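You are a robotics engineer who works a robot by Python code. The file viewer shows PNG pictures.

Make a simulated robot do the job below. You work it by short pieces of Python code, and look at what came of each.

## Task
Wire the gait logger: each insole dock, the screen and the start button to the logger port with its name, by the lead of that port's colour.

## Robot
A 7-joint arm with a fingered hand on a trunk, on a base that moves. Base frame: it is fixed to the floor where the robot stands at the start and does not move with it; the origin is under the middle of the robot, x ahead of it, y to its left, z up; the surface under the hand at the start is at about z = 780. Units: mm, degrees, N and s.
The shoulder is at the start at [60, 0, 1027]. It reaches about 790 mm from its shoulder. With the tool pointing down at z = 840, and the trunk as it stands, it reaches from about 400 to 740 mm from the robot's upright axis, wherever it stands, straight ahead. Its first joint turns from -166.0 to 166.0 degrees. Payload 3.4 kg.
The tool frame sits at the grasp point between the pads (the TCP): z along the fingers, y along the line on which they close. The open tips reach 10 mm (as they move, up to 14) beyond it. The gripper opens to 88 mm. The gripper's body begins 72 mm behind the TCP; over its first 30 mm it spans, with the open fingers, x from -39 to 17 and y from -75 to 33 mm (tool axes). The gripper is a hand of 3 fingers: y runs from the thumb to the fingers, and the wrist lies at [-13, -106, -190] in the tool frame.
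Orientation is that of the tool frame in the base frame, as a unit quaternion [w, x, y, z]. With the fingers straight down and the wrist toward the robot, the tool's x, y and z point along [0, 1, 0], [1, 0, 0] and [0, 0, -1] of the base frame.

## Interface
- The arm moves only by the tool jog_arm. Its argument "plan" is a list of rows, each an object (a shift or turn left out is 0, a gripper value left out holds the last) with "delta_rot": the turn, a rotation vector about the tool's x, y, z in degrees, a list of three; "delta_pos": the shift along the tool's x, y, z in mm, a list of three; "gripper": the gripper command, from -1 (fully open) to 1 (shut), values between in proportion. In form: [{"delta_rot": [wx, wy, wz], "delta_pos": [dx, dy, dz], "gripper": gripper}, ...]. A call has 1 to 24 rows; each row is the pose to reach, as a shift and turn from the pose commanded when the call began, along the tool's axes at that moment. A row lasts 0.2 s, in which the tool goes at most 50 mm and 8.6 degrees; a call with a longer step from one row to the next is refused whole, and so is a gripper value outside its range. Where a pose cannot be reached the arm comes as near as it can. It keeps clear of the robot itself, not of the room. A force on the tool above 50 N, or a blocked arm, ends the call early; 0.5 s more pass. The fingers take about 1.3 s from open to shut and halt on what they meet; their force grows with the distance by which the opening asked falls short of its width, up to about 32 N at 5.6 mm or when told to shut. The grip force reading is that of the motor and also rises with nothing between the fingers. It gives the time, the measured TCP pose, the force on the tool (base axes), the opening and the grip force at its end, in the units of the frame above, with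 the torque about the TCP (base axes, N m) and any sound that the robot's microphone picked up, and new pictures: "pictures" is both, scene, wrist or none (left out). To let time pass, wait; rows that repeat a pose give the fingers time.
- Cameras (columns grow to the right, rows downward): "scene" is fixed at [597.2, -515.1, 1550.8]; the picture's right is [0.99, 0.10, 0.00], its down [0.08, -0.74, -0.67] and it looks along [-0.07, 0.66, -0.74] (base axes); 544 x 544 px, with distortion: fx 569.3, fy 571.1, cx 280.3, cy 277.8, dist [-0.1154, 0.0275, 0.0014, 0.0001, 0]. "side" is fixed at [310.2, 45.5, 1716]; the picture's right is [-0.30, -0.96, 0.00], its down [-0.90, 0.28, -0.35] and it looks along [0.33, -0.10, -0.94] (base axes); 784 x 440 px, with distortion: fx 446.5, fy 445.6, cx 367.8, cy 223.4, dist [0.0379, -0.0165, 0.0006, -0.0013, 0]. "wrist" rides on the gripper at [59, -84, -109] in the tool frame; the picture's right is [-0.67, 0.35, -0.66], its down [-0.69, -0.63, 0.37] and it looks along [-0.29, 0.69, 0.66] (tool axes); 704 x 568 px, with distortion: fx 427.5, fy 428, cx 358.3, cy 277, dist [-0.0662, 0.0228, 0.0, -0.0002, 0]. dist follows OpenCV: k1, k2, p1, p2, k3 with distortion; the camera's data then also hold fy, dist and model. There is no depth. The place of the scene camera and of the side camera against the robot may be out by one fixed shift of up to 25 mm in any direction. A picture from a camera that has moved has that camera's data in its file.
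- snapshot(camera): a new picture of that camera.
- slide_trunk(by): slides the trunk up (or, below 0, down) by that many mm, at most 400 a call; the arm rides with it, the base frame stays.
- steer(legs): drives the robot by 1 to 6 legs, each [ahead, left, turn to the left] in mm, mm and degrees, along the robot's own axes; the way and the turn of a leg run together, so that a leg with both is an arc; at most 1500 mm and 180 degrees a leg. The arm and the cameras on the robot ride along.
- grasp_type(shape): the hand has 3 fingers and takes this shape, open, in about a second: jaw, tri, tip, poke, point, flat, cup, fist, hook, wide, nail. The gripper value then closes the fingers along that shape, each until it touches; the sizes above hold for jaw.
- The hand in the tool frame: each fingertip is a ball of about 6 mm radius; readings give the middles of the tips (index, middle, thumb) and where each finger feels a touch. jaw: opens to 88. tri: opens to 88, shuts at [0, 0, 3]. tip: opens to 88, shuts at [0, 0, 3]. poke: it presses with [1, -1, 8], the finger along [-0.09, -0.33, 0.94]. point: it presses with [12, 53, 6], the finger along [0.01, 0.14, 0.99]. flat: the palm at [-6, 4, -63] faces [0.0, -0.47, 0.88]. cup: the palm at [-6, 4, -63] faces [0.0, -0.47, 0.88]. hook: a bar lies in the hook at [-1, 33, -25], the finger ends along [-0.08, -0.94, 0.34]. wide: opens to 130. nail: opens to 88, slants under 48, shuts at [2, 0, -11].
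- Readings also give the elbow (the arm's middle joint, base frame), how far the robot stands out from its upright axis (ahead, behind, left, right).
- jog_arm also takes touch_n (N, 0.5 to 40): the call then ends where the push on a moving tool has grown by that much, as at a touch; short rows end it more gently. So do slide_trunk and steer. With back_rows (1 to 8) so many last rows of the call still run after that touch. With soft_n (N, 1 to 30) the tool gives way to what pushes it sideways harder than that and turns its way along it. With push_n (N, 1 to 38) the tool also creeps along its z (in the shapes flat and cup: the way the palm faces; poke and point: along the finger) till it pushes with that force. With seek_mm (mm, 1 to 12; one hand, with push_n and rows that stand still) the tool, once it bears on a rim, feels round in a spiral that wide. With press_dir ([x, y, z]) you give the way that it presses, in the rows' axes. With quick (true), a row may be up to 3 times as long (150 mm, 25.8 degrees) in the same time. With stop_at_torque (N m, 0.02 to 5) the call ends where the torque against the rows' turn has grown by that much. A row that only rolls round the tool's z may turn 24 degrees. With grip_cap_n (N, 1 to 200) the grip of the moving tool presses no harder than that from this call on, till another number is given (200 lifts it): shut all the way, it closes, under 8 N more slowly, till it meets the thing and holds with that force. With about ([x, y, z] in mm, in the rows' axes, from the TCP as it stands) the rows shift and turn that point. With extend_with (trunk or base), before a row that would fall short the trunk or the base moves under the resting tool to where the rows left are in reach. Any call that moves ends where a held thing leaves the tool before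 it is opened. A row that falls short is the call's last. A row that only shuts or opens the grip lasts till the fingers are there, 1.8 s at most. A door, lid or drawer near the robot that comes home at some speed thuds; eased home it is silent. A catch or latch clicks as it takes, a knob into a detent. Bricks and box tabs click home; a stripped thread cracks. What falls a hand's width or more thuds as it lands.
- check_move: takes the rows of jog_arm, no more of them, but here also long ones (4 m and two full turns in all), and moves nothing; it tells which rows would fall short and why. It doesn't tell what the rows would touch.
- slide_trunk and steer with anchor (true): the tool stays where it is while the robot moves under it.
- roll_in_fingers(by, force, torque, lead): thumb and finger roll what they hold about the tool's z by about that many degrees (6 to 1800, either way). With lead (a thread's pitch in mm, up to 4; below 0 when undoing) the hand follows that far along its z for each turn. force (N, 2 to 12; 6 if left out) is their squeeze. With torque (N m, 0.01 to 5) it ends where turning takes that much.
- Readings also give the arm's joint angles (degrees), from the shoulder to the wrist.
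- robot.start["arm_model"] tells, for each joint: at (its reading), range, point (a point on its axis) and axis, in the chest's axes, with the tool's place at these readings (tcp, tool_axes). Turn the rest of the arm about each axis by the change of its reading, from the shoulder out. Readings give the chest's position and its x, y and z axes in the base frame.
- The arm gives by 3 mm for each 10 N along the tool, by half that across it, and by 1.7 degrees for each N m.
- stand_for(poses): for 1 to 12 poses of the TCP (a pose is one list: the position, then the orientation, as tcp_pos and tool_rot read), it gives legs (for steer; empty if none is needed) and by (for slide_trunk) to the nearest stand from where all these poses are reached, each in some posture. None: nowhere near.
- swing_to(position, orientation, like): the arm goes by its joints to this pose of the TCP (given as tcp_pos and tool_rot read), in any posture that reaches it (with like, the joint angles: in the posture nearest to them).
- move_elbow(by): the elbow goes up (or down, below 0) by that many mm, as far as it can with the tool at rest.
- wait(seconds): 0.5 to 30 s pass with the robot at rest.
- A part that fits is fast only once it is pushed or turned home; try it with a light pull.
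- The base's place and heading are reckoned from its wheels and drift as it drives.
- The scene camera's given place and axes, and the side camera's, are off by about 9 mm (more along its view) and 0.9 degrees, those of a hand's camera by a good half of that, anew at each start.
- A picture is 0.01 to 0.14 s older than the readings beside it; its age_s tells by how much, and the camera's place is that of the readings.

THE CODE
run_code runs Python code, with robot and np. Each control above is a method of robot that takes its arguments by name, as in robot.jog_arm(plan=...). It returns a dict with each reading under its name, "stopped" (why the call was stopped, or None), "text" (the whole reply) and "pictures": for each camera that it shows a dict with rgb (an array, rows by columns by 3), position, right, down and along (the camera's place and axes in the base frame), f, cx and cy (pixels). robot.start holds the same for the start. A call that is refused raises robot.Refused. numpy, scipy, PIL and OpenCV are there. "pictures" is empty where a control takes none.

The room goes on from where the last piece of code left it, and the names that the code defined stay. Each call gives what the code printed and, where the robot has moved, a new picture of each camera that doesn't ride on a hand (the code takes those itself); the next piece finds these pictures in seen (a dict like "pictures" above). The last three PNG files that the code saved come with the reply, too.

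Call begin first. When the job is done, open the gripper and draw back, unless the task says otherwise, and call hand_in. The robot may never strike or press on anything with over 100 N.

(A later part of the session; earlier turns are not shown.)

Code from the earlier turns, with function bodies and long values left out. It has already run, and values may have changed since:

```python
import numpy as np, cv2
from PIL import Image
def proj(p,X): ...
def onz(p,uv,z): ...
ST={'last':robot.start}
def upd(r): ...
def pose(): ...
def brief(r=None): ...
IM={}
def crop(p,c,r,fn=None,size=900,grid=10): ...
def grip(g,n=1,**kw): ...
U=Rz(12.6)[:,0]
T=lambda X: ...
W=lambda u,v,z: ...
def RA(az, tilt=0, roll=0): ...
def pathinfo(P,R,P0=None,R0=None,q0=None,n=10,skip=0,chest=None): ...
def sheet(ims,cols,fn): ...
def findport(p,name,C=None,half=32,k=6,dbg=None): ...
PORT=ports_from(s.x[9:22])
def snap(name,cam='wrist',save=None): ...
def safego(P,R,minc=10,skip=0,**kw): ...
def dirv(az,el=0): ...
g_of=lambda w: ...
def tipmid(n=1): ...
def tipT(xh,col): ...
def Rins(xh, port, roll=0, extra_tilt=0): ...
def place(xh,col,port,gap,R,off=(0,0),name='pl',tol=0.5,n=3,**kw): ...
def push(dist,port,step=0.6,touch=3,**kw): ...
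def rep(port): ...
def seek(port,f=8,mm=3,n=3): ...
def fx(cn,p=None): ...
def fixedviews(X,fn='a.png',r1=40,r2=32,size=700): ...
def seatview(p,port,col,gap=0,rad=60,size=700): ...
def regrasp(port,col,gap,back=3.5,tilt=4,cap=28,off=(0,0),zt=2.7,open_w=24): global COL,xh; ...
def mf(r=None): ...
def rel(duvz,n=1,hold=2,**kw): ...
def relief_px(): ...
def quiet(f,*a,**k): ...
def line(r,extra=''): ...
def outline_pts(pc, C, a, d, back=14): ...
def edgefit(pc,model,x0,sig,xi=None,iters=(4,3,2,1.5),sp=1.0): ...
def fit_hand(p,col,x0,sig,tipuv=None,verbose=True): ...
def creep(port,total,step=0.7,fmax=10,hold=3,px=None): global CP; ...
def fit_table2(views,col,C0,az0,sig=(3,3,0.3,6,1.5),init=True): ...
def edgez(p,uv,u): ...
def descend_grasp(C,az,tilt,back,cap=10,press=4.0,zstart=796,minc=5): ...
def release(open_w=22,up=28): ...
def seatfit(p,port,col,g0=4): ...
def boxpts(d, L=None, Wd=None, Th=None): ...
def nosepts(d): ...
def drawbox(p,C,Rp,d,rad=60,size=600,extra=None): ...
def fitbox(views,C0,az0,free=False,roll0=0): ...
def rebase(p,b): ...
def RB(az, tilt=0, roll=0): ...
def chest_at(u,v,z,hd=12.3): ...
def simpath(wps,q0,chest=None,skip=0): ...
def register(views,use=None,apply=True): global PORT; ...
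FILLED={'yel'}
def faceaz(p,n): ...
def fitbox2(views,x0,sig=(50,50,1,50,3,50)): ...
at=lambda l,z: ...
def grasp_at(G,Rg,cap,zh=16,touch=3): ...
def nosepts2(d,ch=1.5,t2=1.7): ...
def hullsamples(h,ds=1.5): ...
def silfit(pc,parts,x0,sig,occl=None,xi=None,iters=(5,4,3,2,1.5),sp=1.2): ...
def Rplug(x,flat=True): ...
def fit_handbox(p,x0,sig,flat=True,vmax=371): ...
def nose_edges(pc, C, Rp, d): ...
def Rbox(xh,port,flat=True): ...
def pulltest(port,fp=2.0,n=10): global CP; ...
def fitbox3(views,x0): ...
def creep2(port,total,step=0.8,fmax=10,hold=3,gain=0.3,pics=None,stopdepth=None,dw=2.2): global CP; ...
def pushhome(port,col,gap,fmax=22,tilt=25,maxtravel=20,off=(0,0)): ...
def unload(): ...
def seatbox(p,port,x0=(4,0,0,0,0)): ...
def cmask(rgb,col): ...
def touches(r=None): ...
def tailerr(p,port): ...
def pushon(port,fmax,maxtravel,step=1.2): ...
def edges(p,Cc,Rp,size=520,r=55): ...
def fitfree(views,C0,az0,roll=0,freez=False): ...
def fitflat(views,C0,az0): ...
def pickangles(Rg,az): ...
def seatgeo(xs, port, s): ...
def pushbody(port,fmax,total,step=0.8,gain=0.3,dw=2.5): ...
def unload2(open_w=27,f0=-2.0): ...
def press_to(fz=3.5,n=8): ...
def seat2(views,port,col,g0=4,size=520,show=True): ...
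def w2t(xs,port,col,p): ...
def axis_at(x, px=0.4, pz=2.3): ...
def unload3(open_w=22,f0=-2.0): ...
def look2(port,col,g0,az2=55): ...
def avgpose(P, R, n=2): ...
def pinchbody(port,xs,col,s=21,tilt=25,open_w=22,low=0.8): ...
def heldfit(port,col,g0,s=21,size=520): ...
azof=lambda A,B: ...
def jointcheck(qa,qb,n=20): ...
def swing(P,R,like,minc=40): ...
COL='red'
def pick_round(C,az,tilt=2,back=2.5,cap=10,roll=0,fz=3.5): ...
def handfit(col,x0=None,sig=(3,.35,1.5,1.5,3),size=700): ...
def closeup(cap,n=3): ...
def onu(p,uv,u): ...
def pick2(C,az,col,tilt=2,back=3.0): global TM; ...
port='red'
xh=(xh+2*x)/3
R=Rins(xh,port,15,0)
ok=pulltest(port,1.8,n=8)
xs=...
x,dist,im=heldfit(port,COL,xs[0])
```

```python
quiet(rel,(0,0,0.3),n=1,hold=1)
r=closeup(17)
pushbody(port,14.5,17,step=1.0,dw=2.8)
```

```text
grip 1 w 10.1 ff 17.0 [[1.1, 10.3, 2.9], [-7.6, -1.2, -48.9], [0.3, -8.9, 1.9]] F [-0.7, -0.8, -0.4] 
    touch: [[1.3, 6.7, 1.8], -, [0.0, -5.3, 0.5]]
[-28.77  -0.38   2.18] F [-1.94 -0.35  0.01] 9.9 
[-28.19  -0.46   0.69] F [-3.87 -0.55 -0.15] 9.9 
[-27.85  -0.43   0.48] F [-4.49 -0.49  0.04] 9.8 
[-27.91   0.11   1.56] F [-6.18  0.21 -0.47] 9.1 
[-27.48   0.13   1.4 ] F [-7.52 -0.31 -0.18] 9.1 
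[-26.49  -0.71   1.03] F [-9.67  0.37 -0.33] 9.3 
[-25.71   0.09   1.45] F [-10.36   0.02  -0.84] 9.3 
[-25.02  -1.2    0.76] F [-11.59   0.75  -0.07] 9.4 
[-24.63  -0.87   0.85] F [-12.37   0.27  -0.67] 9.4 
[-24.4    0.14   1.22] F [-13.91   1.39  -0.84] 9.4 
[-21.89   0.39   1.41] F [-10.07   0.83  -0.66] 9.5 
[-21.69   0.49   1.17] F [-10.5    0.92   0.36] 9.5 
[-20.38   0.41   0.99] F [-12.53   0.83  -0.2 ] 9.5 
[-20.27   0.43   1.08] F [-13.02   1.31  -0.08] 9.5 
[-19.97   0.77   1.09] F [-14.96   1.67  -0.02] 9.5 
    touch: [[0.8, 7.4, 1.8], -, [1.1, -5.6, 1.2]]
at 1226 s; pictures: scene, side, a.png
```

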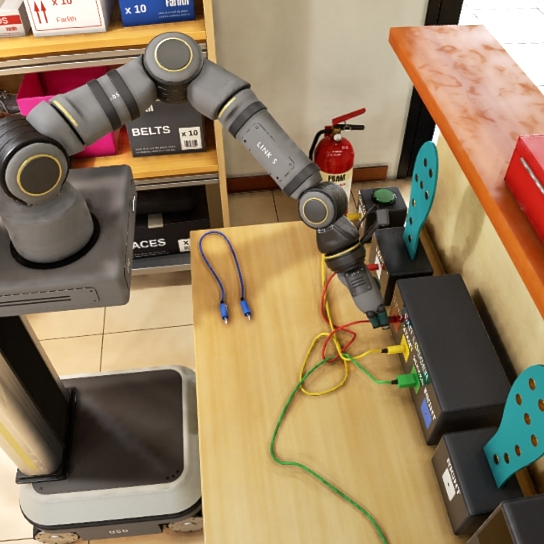

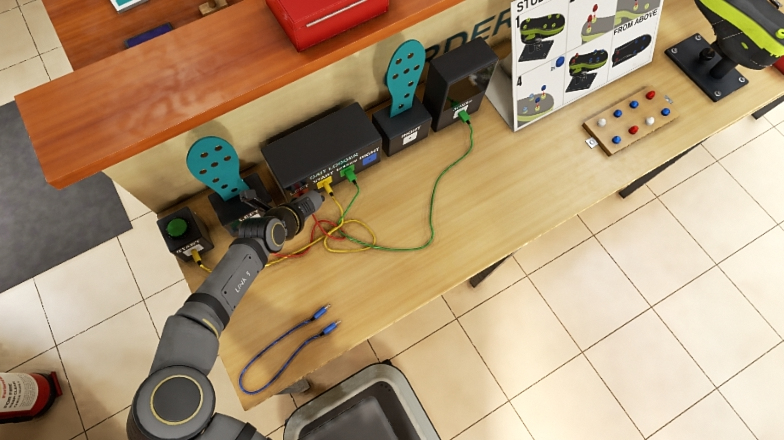

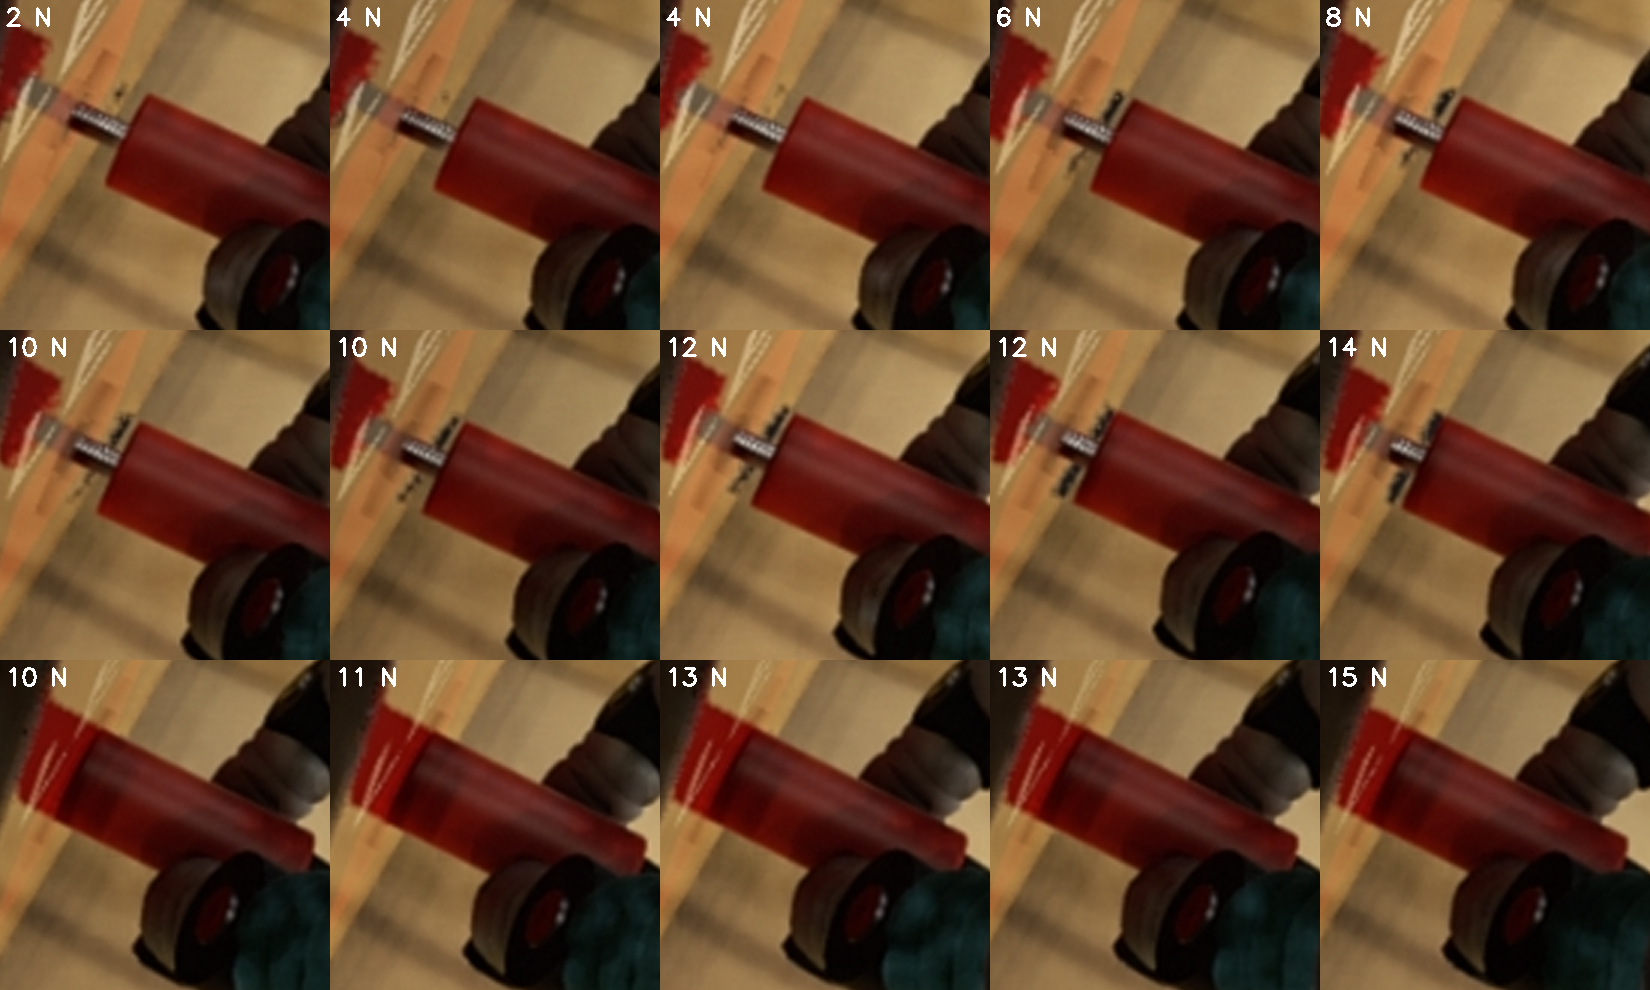

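```python
unload3();rel((-6,0,28),n=4,hold=0)
xs=look2(port,COL,0.5,az2=40);FILLED.add('red')
safego(W(590,-60,930),RA(20,10),verbose=False)
upd(robot.grasp_type(shape='jaw'));grip(g_of(26),n=2,grip_cap_n=7);brief()
a=fx('scene');b1=onz(a,np.array([245.,307.]),786);b1t=onz(a,np.array([249.,319.5]),786);b2=onz(a,np.array([223.3,312.5]),786);b2t=onz(a,np.array([227.,325]),786)
print(T(b1),azof(b1,b1t),T(b2),azof(b2,b2t))
for bv,cz in((-60,1080),(-130,1080),(-130,1130),(-200,1080)):
    print('--- base',bv,cz);ch=chest_at(125,bv,cz)
    simpath([(W(580,bv-60,930),RA(10,10)),(W(520,-50,880),RA(-50,3)),(np.r_[b1[:2],830],RA(-92,2)),(np.r_[b1[:2],790],RA(-92,2)),(W(560,-140,850),RA(-55,3)),(W(650,-255,835),RA(0,3)),(W(712,-262,829),RA(0,3)),(W(712,-370,829),RA(0,3))],[-5,16,4,110,131,-55,-58],ch,skip=3)
```

```text
F [ 0.46 -0.25 -0.18]
grip 0.5 w 21.6 ff 0.1 [[0.0, 17.1, 3.2], [-7.2, -4.2, -42.0], [0.7, -16.9, 1.3]] F [-1.1, 0.5, 0.3] 
[-6  0 28] tcp [701.67 -90.44 854.6 ] F [ 0.11  0.49 -0.7 ] T [-0.01 -0.01 -0.05] w 21.5 
red gap 0.1 mouth [-0.24  0.07] yaw 0.2 pitch -1.0 cost 1.3
grip 0.41 w 26.5 ff 0.2 [[5.1, 18.2, 2.7], [-10.0, 19.1, 2.8], [0.2, -20.4, 1.8]] F [0.5, 0.1, 0.0] 
t 1241.1 tcp [589.4, 70.5, 931.1] F [0.5, 0.1, 0.0] T [-0.03, 0.01, 0.0] w 26.5 ff 0.2 q [-55.1, 37.5, -73.0, 123.8, 23.4, 17.5, 47.1]  
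[490.67  -7.1  786.  ] -80.9336211290895 [452.21 -14.86 786.  ] -80.52725367748835
--- base -60 1080
start [ -5.01  14.99   1.87 123.11 123.13 -45.71 -47.47] 0.0
[520. -50. 880.] [-10.02  34.97   4.56 102.53 159.4  -77.01 -13.83] 0.0 (np.float64(58.2), 'counter', 12) elbow z 1274
[490.67  -7.1  830.  ] [ 16.15  48.63  31.98  99.84 164.   -75.27  26.11] 0.0 (np.float64(40.1), 'counter', 12) elbow z 1230
[490.67  -7.1  790.  ] [ 14.75  55.12  30.15  97.56 161.3  -71.41  26.72] 0.0 (np.float64(27.4), 'table', 4) elbow z 1205
[ 560. -140.  850.] [ 20.41  48.86  27.36  91.15 139.27 -82.45 -10.14] 0.0 (np.float64(14.5), 'counter', 12) elbow z 1229
[ 650. -255.  835.] [ 28.63  50.48  23.35  89.88 107.87 -56.29 -53.2 ] 0.0 (np.float64(16.6), 'counter', 12) elbow z 1222
[ 712. -262.  829.] [ 24.52  63.46  24.26  66.22 110.51 -62.22 -63.59] 0.0 (np.float64(0.4), 'logger', 3) elbow z 1169
[ 712. -370.  829.] [ 32.45  71.41  23.97  50.1  111.7  -58.91 -79.61] 0.0 (np.float64(0.4), 'logger', 3) elbow z 1133
--- base -130 1080
start [ -5.01  14.99   1.87 123.11 123.13 -45.71 -47.47] 0.0
[520. -50. 880.] [-16.41  38.83   8.07  96.08 162.86 -81.65  -6.88] 0.0 (np.float64(58.2), 'counter', 12) elbow z 1262
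[490.67  -7.1  830.  ] [  9.99  53.5   37.48  94.69 164.   -76.25  35.62] 0.0 (np.float64(40.1), 'counter', 12) elbow z 1213
[490.67  -7.1  790.  ] [  8.48  59.67  35.46  92.39 161.27 -72.69  35.68] 0.0 (np.float64(27.4), 'table', 4) elbow z 1188
[ 560. -140.  850.] [ 15.39  51.71  33.26  89.37 140.36 -86.31  -1.46] 0.0 (np.float64(14.5), 'counter', 12) elbow z 1219
[ 650. -255.  835.] [ 24.1   50.59  28.67  92.53 107.29 -62.76 -45.61] 0.0 (np.float64(16.6), 'counter', 12) elbow z 1222
[ 712. -262.  829.] [ 19.78  62.72  28.43  69.83 108.68 -67.58 -55.85] 0.0 (np.float64(0.4), 'logger', 3) elbow z 1173
[ 712. -370.  829.] [ 29.09  65.95  26.58  62.29 108.07 -61.71 -67.94] 0.0 (np.float64(0.4), 'logger', 3) elbow z 1158
--- base -130 1130
start [ -7.15  23.34  -0.42 123.45 115.72 -40.94 -36.81] 0.0
[520. -50. 880.] [-15.76  46.23   8.88  94.79 160.92 -76.13  -4.53] 0.0 (np.float64(58.2), 'counter', 12) elbow z 1286
[490.67  -7.1  830.  ] [  5.49  59.79  31.45  91.63 164.   -71.19  33.33] 0.0 (np.float64(40.1), 'counter', 12) elbow z 1236
[490.67  -7.1  790.  ] [  4.12  66.5   29.83  87.85 161.71 -68.39  33.13] 0.0 (np.float64(27.4), 'table', 4) elbow z 1207
[ 560. -140.  850.] [ 10.31  57.42  26.27  86.96 141.27 -80.21  -1.66] 0.0 (np.float64(14.5), 'counter', 12) elbow z 1245
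[ 650. -255.  835.] [ 17.37  56.47  19.82  89.61 108.   -56.7  -42.19] 0.0 (np.float64(16.6), 'counter', 12) elbow z 1247
[ 712. -262.  829.] [ 15.11  68.65  21.12  66.06 111.19 -62.24 -53.99] 0.0 (np.float64(0.4), 'logger', 3) elbow z 1195
[ 712. -370.  829.] [ 24.87  72.19  19.6   58.07 110.91 -56.77 -66.18] 0.0 (np.float64(0.4), 'logger', 3) elbow z 1179
--- base -200 1080
start [ -5.01  14.99   1.87 123.11 123.13 -45.71 -47.47] 0.0
[520. -50. 880.] [-20.79  45.07  13.74  85.97 164.   -87.45   0.7 ] 0.0 (np.float64(58.2), 'counter', 12) elbow z 1241
[490.67  -7.1  830.  ] [  1.63  59.38  40.84  85.91 164.   -78.27  43.51] 0.0 (np.float64(40.1), 'counter', 12) elbow z 1191
[490.67  -7.1  790.  ] [  0.22  65.22  38.99  83.51 161.46 -75.08  42.99] 0.0 (np.float64(27.4), 'table', 4) elbow z 1165
[ 560. -140.  850.] [  8.23  56.01  37.2   83.98 141.91 -90.36   5.9 ] 0.0 (np.float64(14.5), 'counter', 12) elbow z 1203
[ 650. -255.  835.] [ 17.73  52.36  32.58  91.69 108.54 -69.14 -39.66] 0.0 (np.float64(16.6), 'counter', 12) elbow z 1216
[ 712. -262.  829.] [ 13.42  63.9   31.47  69.24 108.77 -73.2  -50.17] 0.0 (np.float64(0.4), 'logger', 3) elbow z 1168
[ 712. -370.  829.] [ 24.07  63.57  28.99  68.41 107.02 -65.85 -59.33] 0.0 (np.float64(0.4), 'logger', 3) elbow z 1169
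at 1241 s; pictures: scene, side, a.png
```

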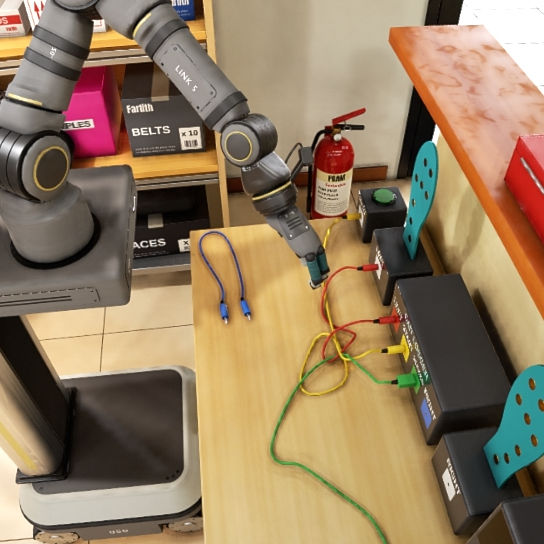

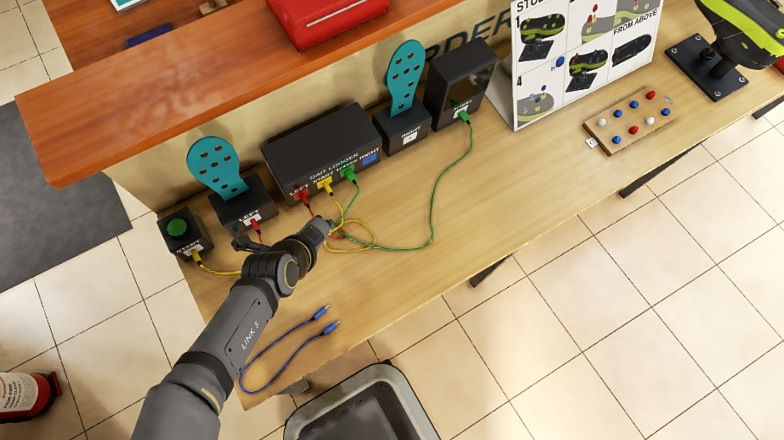

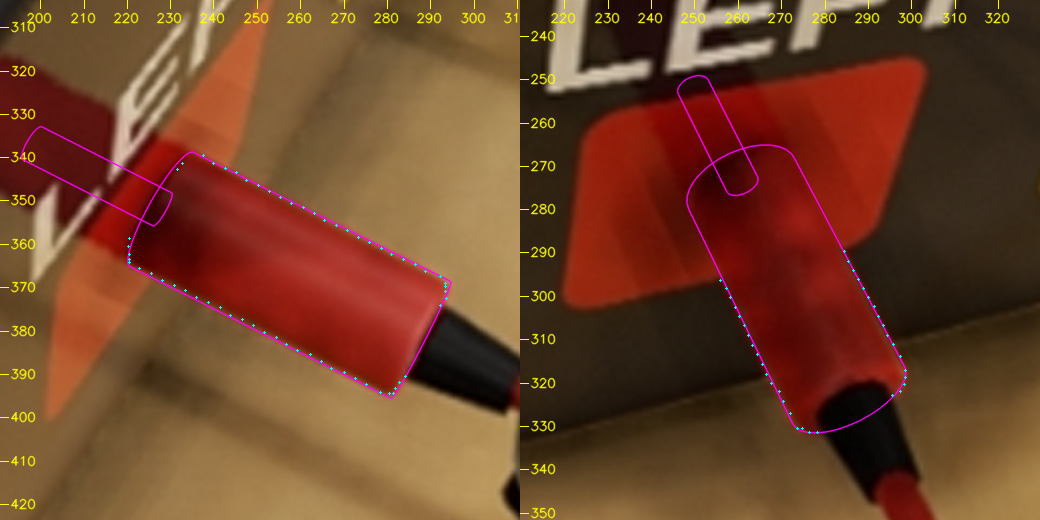

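```python
r=upd(robot.steer(legs=[[0,-195,0]]));print(r['stopped'],T(np.array(r['chest position'])),np.degrees(np.arctan2(r['chest axes'][0][1],r['chest axes'][0][0])))
safego(W(545,-200,945),RA(20,10),verbose=False)
swing(W(570,-230,930),RA(0,10),[10,20,5,115,120,-48,-48])
vs=[]
for P,R in [(W(630,-270,860),RA(20,22)),(W(640,-330,850),RA(25,22)),(W(645,-380,850),RA(28,25)),(W(620,-300,880),RA(10,30)),(W(650,-280,850),RA(15,30))]:
    r=safego(P,R,verbose=False);vs.append(snap('r'));print(r['joint angles'])
tr=register(vs,use=['blu','RIGHT'],apply=False);Image.fromarray(vs[1]['rgb']).save('b.png')
for p in vs:
    for n in('blu','RIGHT'):
        f=findport(p,n)
        if f is not None: print(n,T(f['X']-PORT[n]),f['off'],round(f['A']))
```

```text
None [ 123.57 -118.3  1079.5 ] 12.486546400560362
target q [  7.82  16.3    7.54 121.31 123.04 -48.56 -45.85] 0.0
min clear (np.float64(86.4), 'logger', 0) z 895 946 u 546 626
t 1247.5 tcp [607.8, -99.5, 929.3] F [-0.4, -0.3, 0.5] T [-0.01, 0.0, -0.02] w 26.5 ff 0.0 q [5.4, 16.1, 4.6, 121.3, 123.8, -47.7, -46.7]  
[12.1, 30.3, -1.5, 120.7, 65.6, -21.4, -6.5]
[25.0, 35.8, 1.1, 113.2, 45.5, -14.4, -0.3]
[43.2, 40.6, 12.4, 106.6, 27.4, -11.7, 4.5]
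[23.4, 27.7, 6.9, 123.9, 58.9, -26.9, 6.5]
[22.4, 35.7, 8.6, 118.2, 52.8, -28.3, 9.5]
shift [-1.19  0.69  0.18] turn -0.06 obs ['blu', 'RIGHT', 'RIGHT', 'blu', 'RIGHT', 'blu', 'RIGHT'] res [ 0.1 -0.1 -0.5  0.2  0.1  0.  -0.  -0.  -0.1 -0.   0.   0.1  0.1 -0. ]
blu [-0.   -0.84 -1.86] [0.12 0.6 ] 1147
RIGHT [ 0.   -3.11 -1.94] [0.4  0.32] 1177
blu [ 0.    1.16 -1.15] [-3.83  0.07] 871
RIGHT [ 0.    0.05 -1.22] [0.24 0.43] 1141
RIGHT [ 0.    0.91 -1.9 ] [7.08 0.6 ] 543
blu [-0.    0.13 -2.08] [0.21 0.51] 1135
RIGHT [ 0.   -1.35 -2.24] [0.19 0.38] 1159
blu [-0.    0.14 -0.9 ] [0.3  0.48] 1109
RIGHT [-0.   -0.81 -1.07] [0.37 0.39] 1144
at 1254 s; pictures: scene, side, b.png
```

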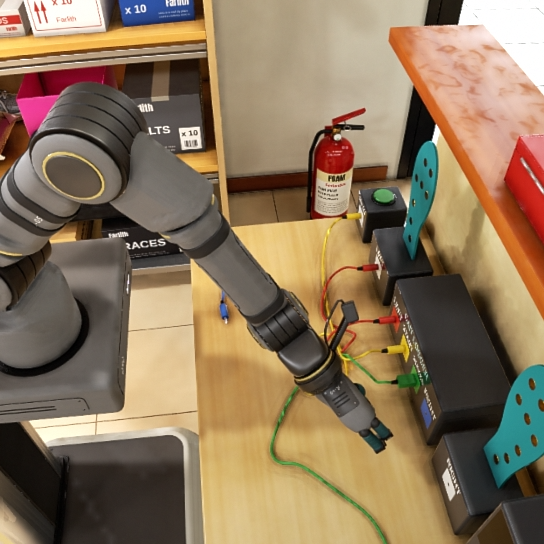

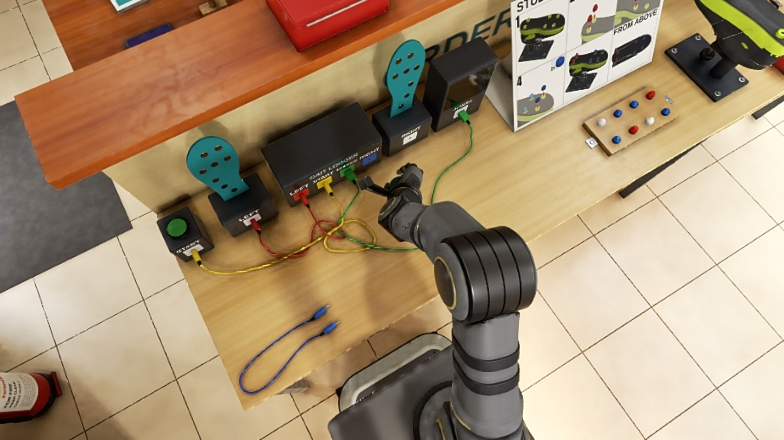

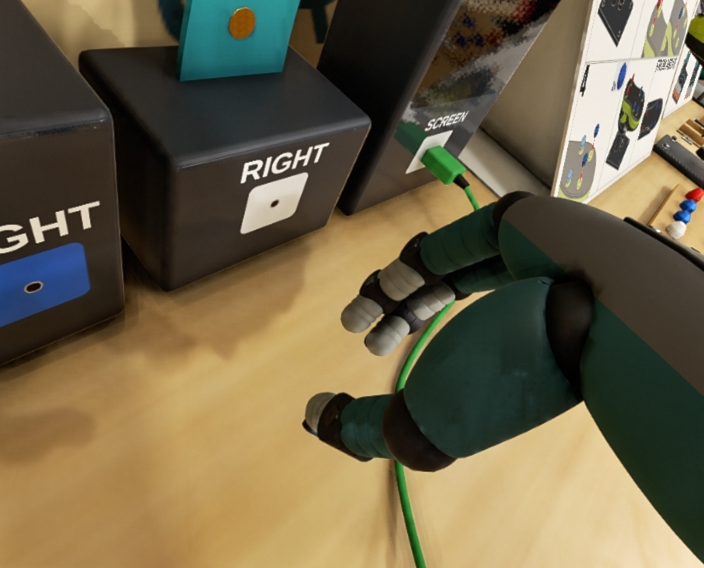

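```python
tr=register(vs,use=['blu','RIGHT'],apply=True);b1=tr(b1);b2=tr(b2);COL='blu'
wps=[(W(590,-220,890),RA(-5,10)),(W(520,-80,880),RA(-35,5)),(np.r_[b1[:2],850]-dirv(-81)*30,RA(-68,5))]
simpath([pose()]+wps,ST['last']['joint angles'])
for P,R in wps: r=safego(P,R,verbose=False);print(r['joint angles'])
p1=snap('v1',save='b.png')
safego(np.r_[b1[:2],825]-dirv(-81)*22,RA(-81,3),verbose=False);p2=snap('v2');brief()
C,az,ims=fit_table2([p1,p2],'blu',b1,-81);sheet([cv2.resize(i,(600,600)) for i in ims],2,'a.png');print(T(C),az)
```

```text
shift [-1.19  0.69  0.18] turn -0.06 obs ['blu', 'RIGHT', 'RIGHT', 'blu', 'RIGHT', 'blu', 'RIGHT'] res [ 0.1 -0.1 -0.5  0.2  0.1  0.  -0.  -0.  -0.1 -0.   0.   0.1  0.1 -0. ]
start [ 22.35  35.78   8.8  118.44  52.5  -28.65   9.91] 0.0
[ 590. -220.  890.] [ 15.34  28.42  18.79 114.28 116.91 -54.59 -34.66] 0.0 (np.float64(60.5), 'table', 1) elbow z 1293
[520. -80. 880.] [  1.23  35.72  26.26 106.36 142.88 -78.15  -8.48] 0.0 (np.float64(89.2), 'table', 1) elbow z 1273
[484.98  23.45 850.  ] [ -7.48  47.65  27.12  93.46 162.95 -81.83  21.35] 0.0 (np.float64(59.2), 'table', 1) elbow z 1233
[11.4, 27.5, 13.9, 114.4, 119.1, -52.5, -36.4]
[-2.0, 34.8, 22.0, 106.2, 144.9, -77.0, -10.1]
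[-1.9, 49.9, 34.3, 93.3, 158.1, -83.6, 24.6]
t 1260.5 tcp [470.9, 120.9, 824.1] F [-0.6, 0.3, -0.7] T [0.05, -0.04, -0.03] w 26.5 ff 0.1 q [9.9, 57.5, 43.4, 93.6, 154.2, -80.1, 35.2]  
   [487.59  -5.47 786.14] [-79.29  -0.4 ] n 70 med 0.25
   [488.19  -6.11 786.13] [-78.94  -0.28] n 66 med 0.26
[487.89  -5.79 786.13] -79.11164914132564
at 1261 s; pictures: scene, side, b.png, a.png
```

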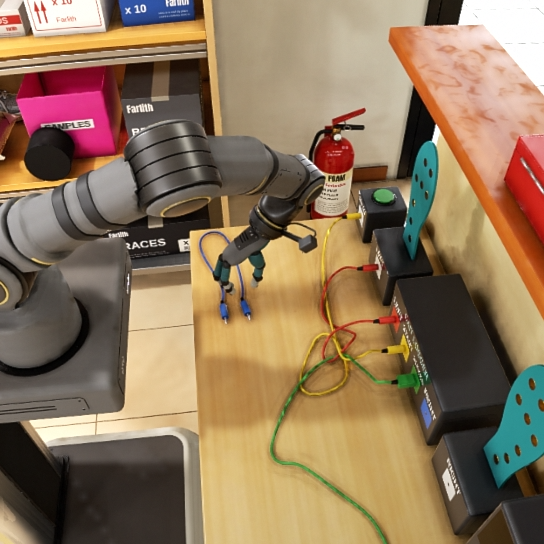

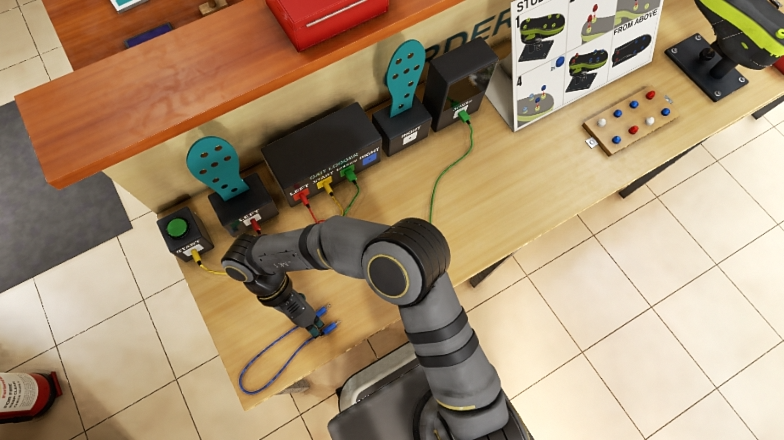

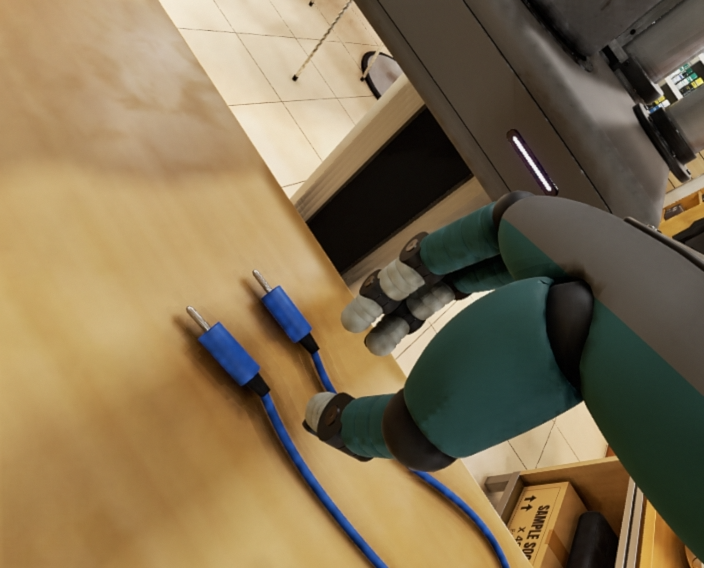

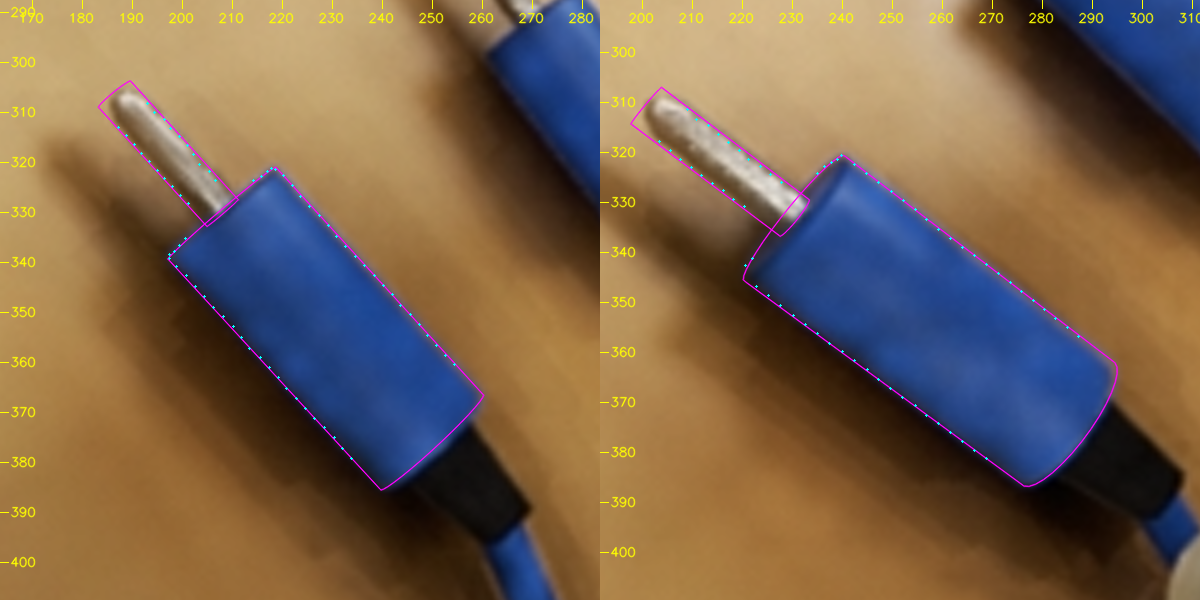

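```python
grip(g_of(22),n=2,grip_cap_n=7)
r=pick_round(C,az,tilt=2,back=2.8,roll=0,fz=2.5,cap=7)
TM=[];xh,im0=handfit(COL,[2.5,0,4,0,3],size=550)
if r['finger_force']>4.5:
    rel((0,0,8),n=4,hold=1);rel((0,-3,20),n=4,hold=1)
    TM=[];xh,im=handfit(COL,xh,(3,.3,1.5,1.0,4),550);sheet([im0,im],2,'a.png')
```

```text
grip 0.5 w 19.6 ff 0.1 [[5.6, 17.3, 3.9], [-9.4, 16.8, 3.8], [0.1, -16.9, 3.1]] F [-0.4, 0.7, 0.4] 
clear (np.float64(27.4), 'table', 4)
xy err [-0.24 -0.23  0.  ]
z 790.6 True
z 789.8 F [-0.07  0.67  3.05]
    touch: [-, -, [3.4, -21.2, 10.8]]
grip 1 w 3.2 ff 2.4 [[4.5, 8.1, 4.4], [-10.2, 8.7, 4.4], [-1.1, -13.1, 3.3]] F [0.8, 0.4, 5.8] 
grip 1 w 2.0 ff 7.4 [[4.5, 8.1, 4.4], [-9.3, 9.3, 4.1], [-0.9, -11.8, 3.6]] F [0.5, -0.3, 3.7] 
    touch: [[4.9, 4.1, 4.5], [-10.2, 3.9, 3.8], [0.4, -9.7, 6.2]]
centre [ 2.   -1.6   5.14] yaw,pitch [0.04 3.83] tip [29.69 -1.58  6.99] n 45 med 0.26
w 2.0 [[4.9, 4.1, 4.5], [-10.2, 3.9, 3.8], [0.4, -9.7, 6.2]]
[0 0 8] tcp [487.04  -3.63 797.  ] F [-0.3   0.48 -0.1 ] T [ 0.03 -0.01  0.  ] w 2.3 
    touch: [[5.0, 3.3, 4.6], [-8.9, 4.8, 3.6], [-0.2, -6.6, 4.6]]
[ 0 -3 20] tcp [487.88  -5.36 816.8 ] F [-0.3  -0.44 -0.5 ] T [ 0.01 -0.03 -0.02] w 2.3 
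    touch: [[5.6, 3.8, 5.1], [-9.8, 5.5, 3.5], [-0.7, -6.7, 3.8]]
centre [ 2.32 -1.43  4.91] yaw,pitch [0.1  4.44] tip [29.99 -1.38  7.06] n 49 med 0.48
w 2.3 [[5.6, 3.8, 5.1], [-9.8, 5.5, 3.5], [-0.7, -6.7, 3.8]]
at 1276 s; pictures: scene, side, a.png
```

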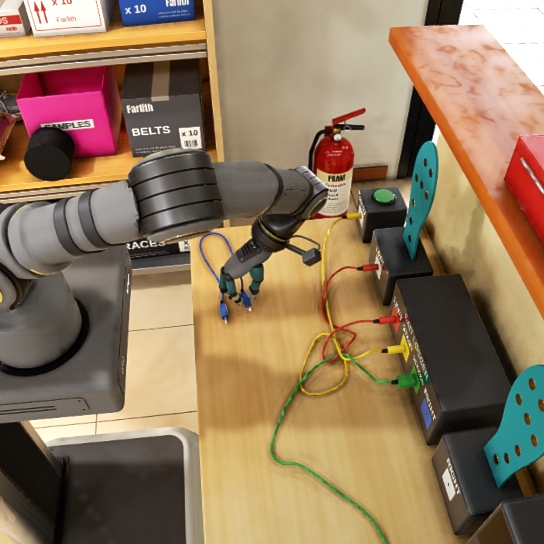

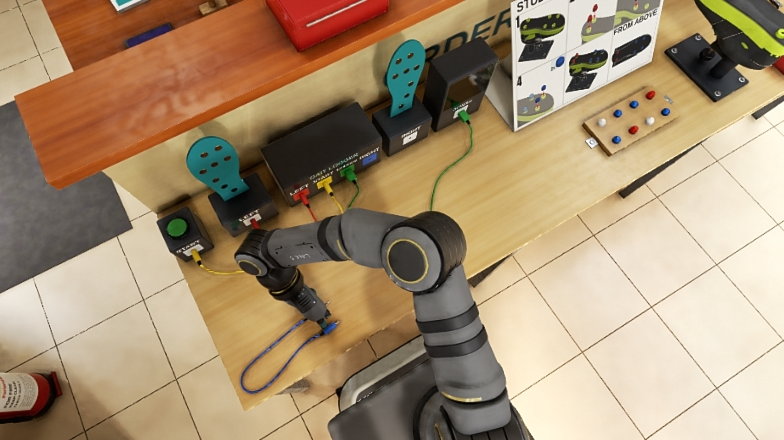

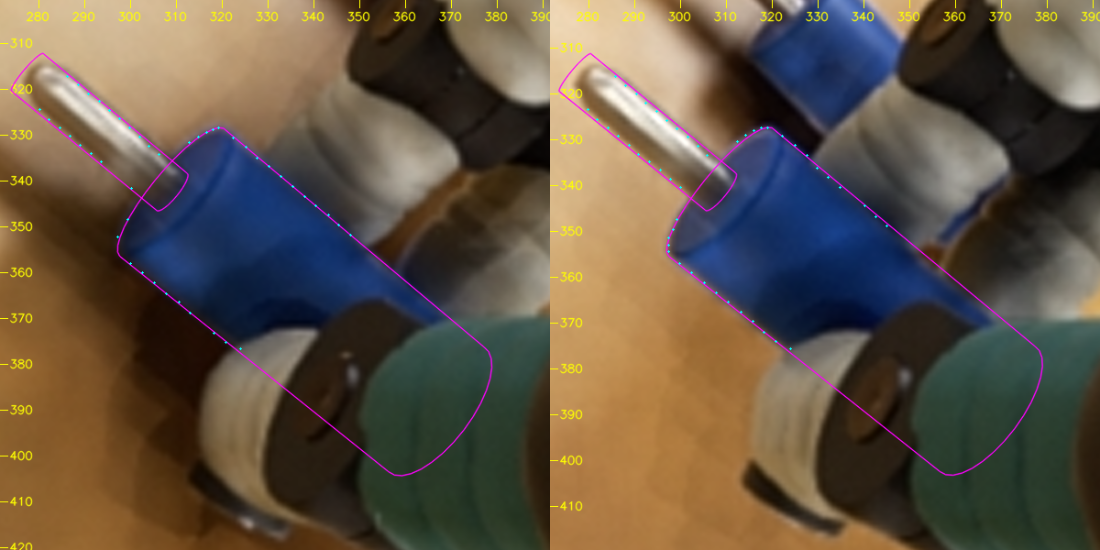

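```python
port='blu'
wps=[(W(497,-100,826),RA(-65,4)),(W(520,-195,830),RA(-40,4)),(W(585,-255,835),RA(-10,4))]
R=Rins(xh,port)
for P,R_ in wps:
    r=safego(P,R_,verbose=False,step=18,rstep=6);print(T(np.array(r['tcp_pos'])),mf(r),r['gripper_width'],r['joint angles'])
    if touches(r)[2] is None: raise RuntimeError('lost')
print(pathinfo(PORT[port]-U*45-R@tipT(xh,COL),R))
p=place(xh,COL,port,45,R,n=1,step=14,rstep=4);brief()
xs=[];ims=[]
for i in range(2):
    x,im=handfit(COL,xh,(3,.2,1.5,1.0,3),550);xs.append(x);ims.append(im)
    if i<1: quiet(rel,(5,0,0),n=2,hold=1)
sheet(ims,2,'a.png');Image.fromarray(IM['h']['rgb']).save('b.png')
```

```text
[497.07 -99.94 827.4 ] [-0.56  0.23 -0.6 ] 2.9 [25.8, 54.6, 46.7, 102.9, 137.0, -83.5, 20.0]
[ 520.43 -194.82  828.  ] [-0.29  0.07 -0.2 ] 2.9 [35.1, 50.0, 44.6, 108.8, 119.0, -79.8, -4.9]
[ 583.89 -255.22  836.8 ] [ 1.13 -0.46 -0.4 ] 2.0 [39.5, 48.2, 41.9, 106.6, 101.3, -69.5, -32.0]
(array([ 35.2 ,  56.28,  40.15,  91.29,  96.07, -67.11, -45.23]), np.float64(0.0), (np.float64(39.4), 'table', 1))
  tip off (u,v,z) [ 0.11  0.53 -0.24] rot off 0.3
t 1283.4 tcp [699.5, -115.8, 829.6] F [0.4, 0.2, -0.5] T [0.04, -0.02, -0.02] w 2.0 ff 7.1 q [35.5, 56.7, 40.6, 91.2, 95.4, -67.3, -44.8]  
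centre [ 2.09 -1.29  5.7 ] yaw,pitch [0.42 3.59] tip [29.78 -1.09  7.44] n 51 med 0.27
w 2.0 [[5.2, 4.0, 4.8], [-8.6, 3.4, 4.9], [0.3, -6.9, 3.9]]
centre [ 2.05 -1.2   5.84] yaw,pitch [0.42 3.67] tip [29.74 -0.99  7.61] n 51 med 0.26
w 2.0 [[4.9, 3.9, 4.5], [-9.0, 3.3, 5.7], [1.0, -7.8, 3.7]]
at 1284 s; pictures: scene, side, a.png, b.png
```

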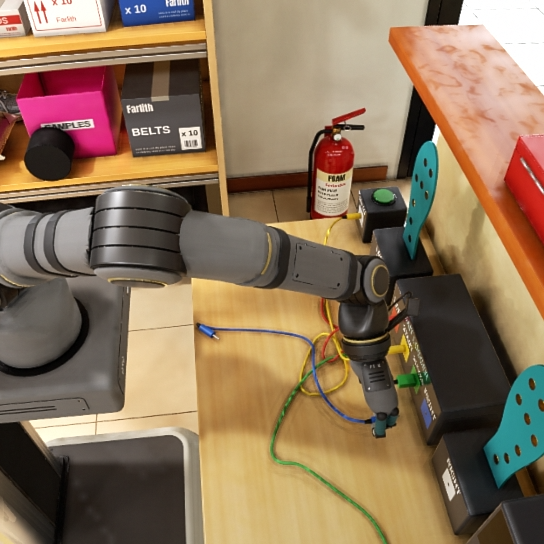

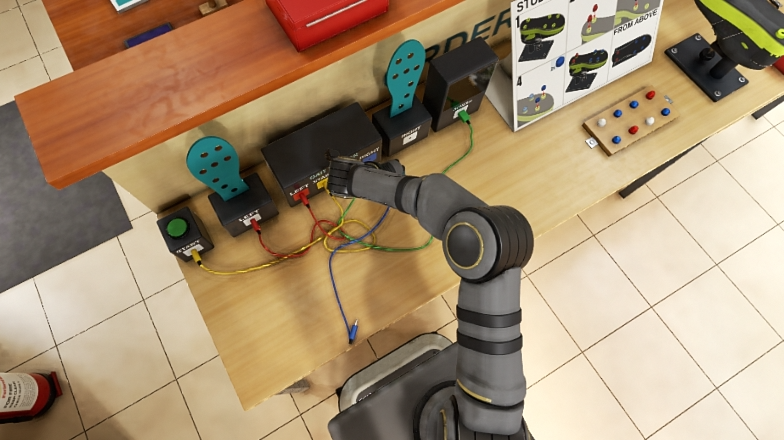

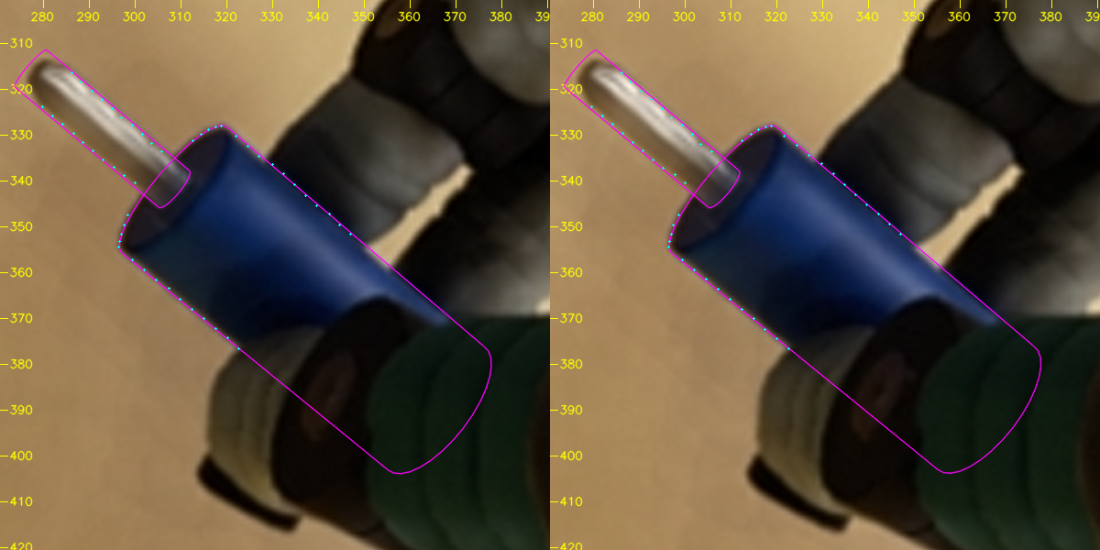

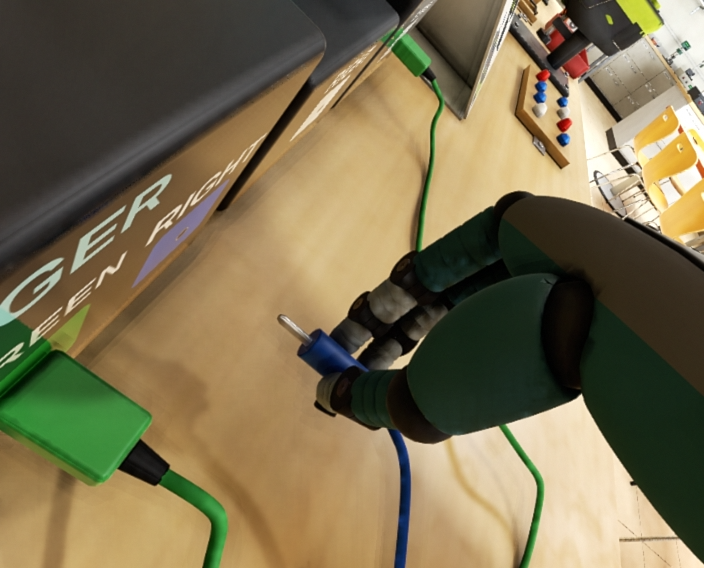

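```python
xh=np.mean(xs,0)
R=Rins(xh,port)
p=place(xh,COL,port,8,R,n=1,step=10,rstep=4)
p=place(xh,COL,port,2.2,R,n=3,tol=0.55,step=4)
r=creep2(port,4.0,step=0.8,fmax=2)
grip(1,grip_cap_n=9)
r=creep2(port,8.8,step=0.8,fmax=5.5);print(touches())
fixedviews(PORT[port]-U*15,r1=28,r2=24)
```

```text
tip off (u,v,z) [1.42 0.02 0.04] rot off 0.4
  tip off (u,v,z) [ 0.36  0.71 -0.19] rot off 0.6
  tip off (u,v,z) [-0.88 -0.19 -0.37] rot off 0.6
tip [-0.26 -0.19  1.4 ] F [ 0.27 -0.11 -0.39] w 3.0 [ 0.01 -0.01  0.01] 
tip [-0.28 -0.29  1.4 ] F [-0.21  0.18 -0.26] w 2.9 [-0.    0.04 -0.02] 
tip [0.43 0.58 0.3 ] F [-0.08  0.24 -0.35] w 2.4 [ 0.01 -0.02  0.02] 
tip [ 0.84  0.59 -0.1 ] F [-2.24  0.25 -0.08] w 2.4 [ 0.    0.   -0.02] 
grip 1 w 2.7 ff 9.2 [[4.6, 7.3, 3.6], [-10.7, 8.3, 2.0], [-1.0, -11.5, 2.9]] F [-1.1, 0.2, -0.2] 
tip [0.67 0.38 0.3 ] F [-3.16  0.41 -0.19] w 3.2 [-0.02  0.03  0.01] 
tip [0.81 0.84 1.7 ] F [-3.14  0.44  0.23] w 3.2 [0.01 0.02 0.04] 
tip [1.28 0.64 1.3 ] F [-5.24  0.43  0.48] w 3.2 [0.03 0.03 0.04] 
tip [1.42 0.81 0.7 ] F [-5.61 -0.1  -0.03] w 3.0 [0.01 0.01 0.04] 
[[5.4, 3.0, 4.0], [-9.7, 4.4, 3.2], [-1.2, -8.5, 3.8]]
at 1295 s; pictures: scene, side, a.png
```

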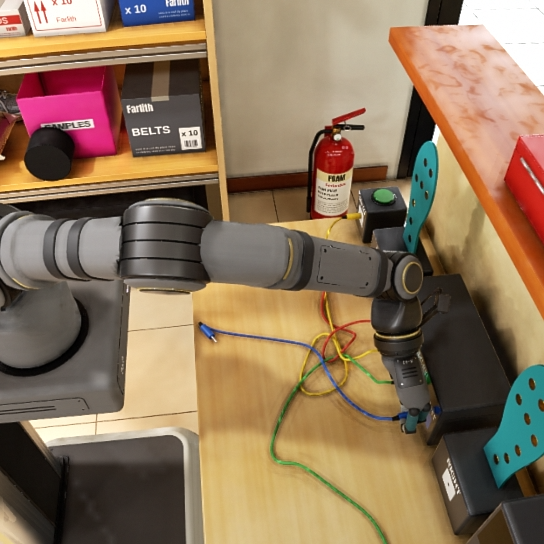

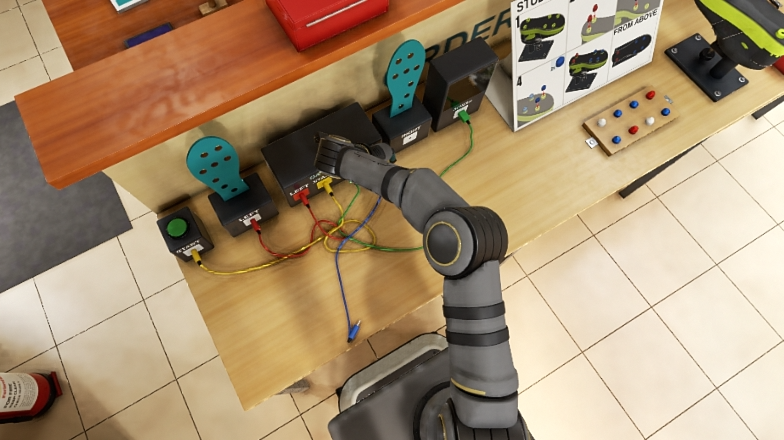

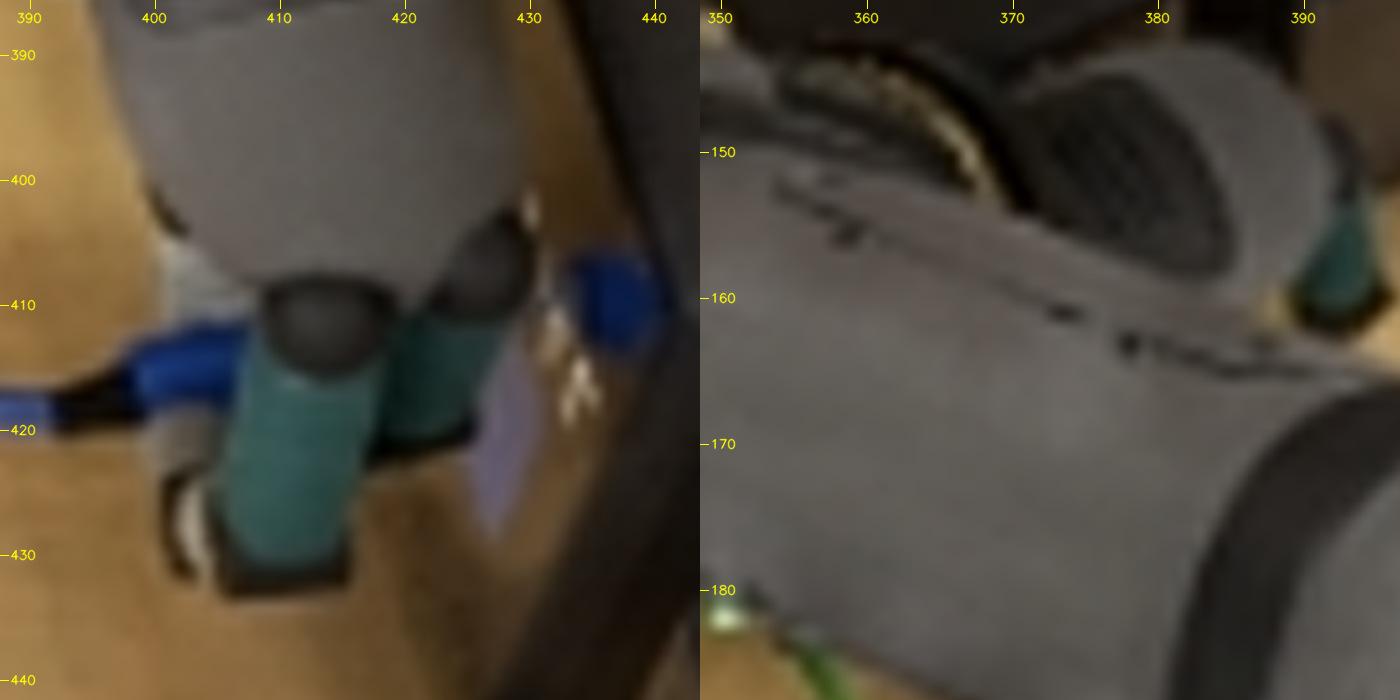

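```python
quiet(rel,(-5,0,0),n=3,hold=1);grip(1,grip_cap_n=7)
rel((-36,0,0),n=5,hold=2)
xs=[];ims=[]
for i in range(2):
    x,im=handfit(COL,xh,(3,.2,2,1.0,5),550);xs.append(x);ims.append(im)
    if i<1: quiet(rel,(-8,0,0),n=2,hold=1)
p=IM['h'];f=findport(p,'blu');print(None if f is None else (T(f['X']-PORT['blu']),f['off'],f['A']))
print(TM,ST['last']['fingertips'])
sheet(ims+[crop(p,proj(p,PORT['blu']),30,None,size=550)],3,'a.png');print(proj(p,PORT['blu']))
```

```text
grip 1 w 3.3 ff 7.2 [[5.8, 6.4, 4.2], [-9.7, 7.0, 2.5], [0.6, -12.6, 2.8]] F [-0.5, 0.7, -0.6] 
[-36   0   0] tcp [ 663.77 -264.57  831.6 ] F [-0.42  0.06 -0.1 ] T [-0.01  0.    0.01] w 2.5 
    touch: [[4.9, 3.7, 5.1], [-10.2, 3.2, 4.1], [0.6, -8.3, 5.5]]
centre [ 2.14 -1.46  6.35] yaw,pitch [0.79 2.6 ] tip [29.86 -1.08  7.61] n 47 med 0.26
w 2.5 [[4.9, 3.7, 5.1], [-10.2, 3.2, 4.1], [0.6, -8.3, 5.5]]
centre [ 1.7  -1.73  6.33] yaw,pitch [0.36 7.22] tip [29.23 -1.56  9.81] n 51 med 0.27
w 3.4 [[3.9, 4.5, 4.9], [-8.8, 3.9, 3.8], [-1.1, -7.9, 5.1]]
None
[np.float64(-1.6340000000000001), np.float64(-1.02), np.float64(-1.02), np.float64(-2.41), np.float64(-2.694)] [[5.0, 6.0, 4.0], [-8.6, 7.7, 4.1], [-1.7, -12.0, 2.7]]
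[169.66 222.1 ]
at 1299 s; pictures: scene, side, a.png
```

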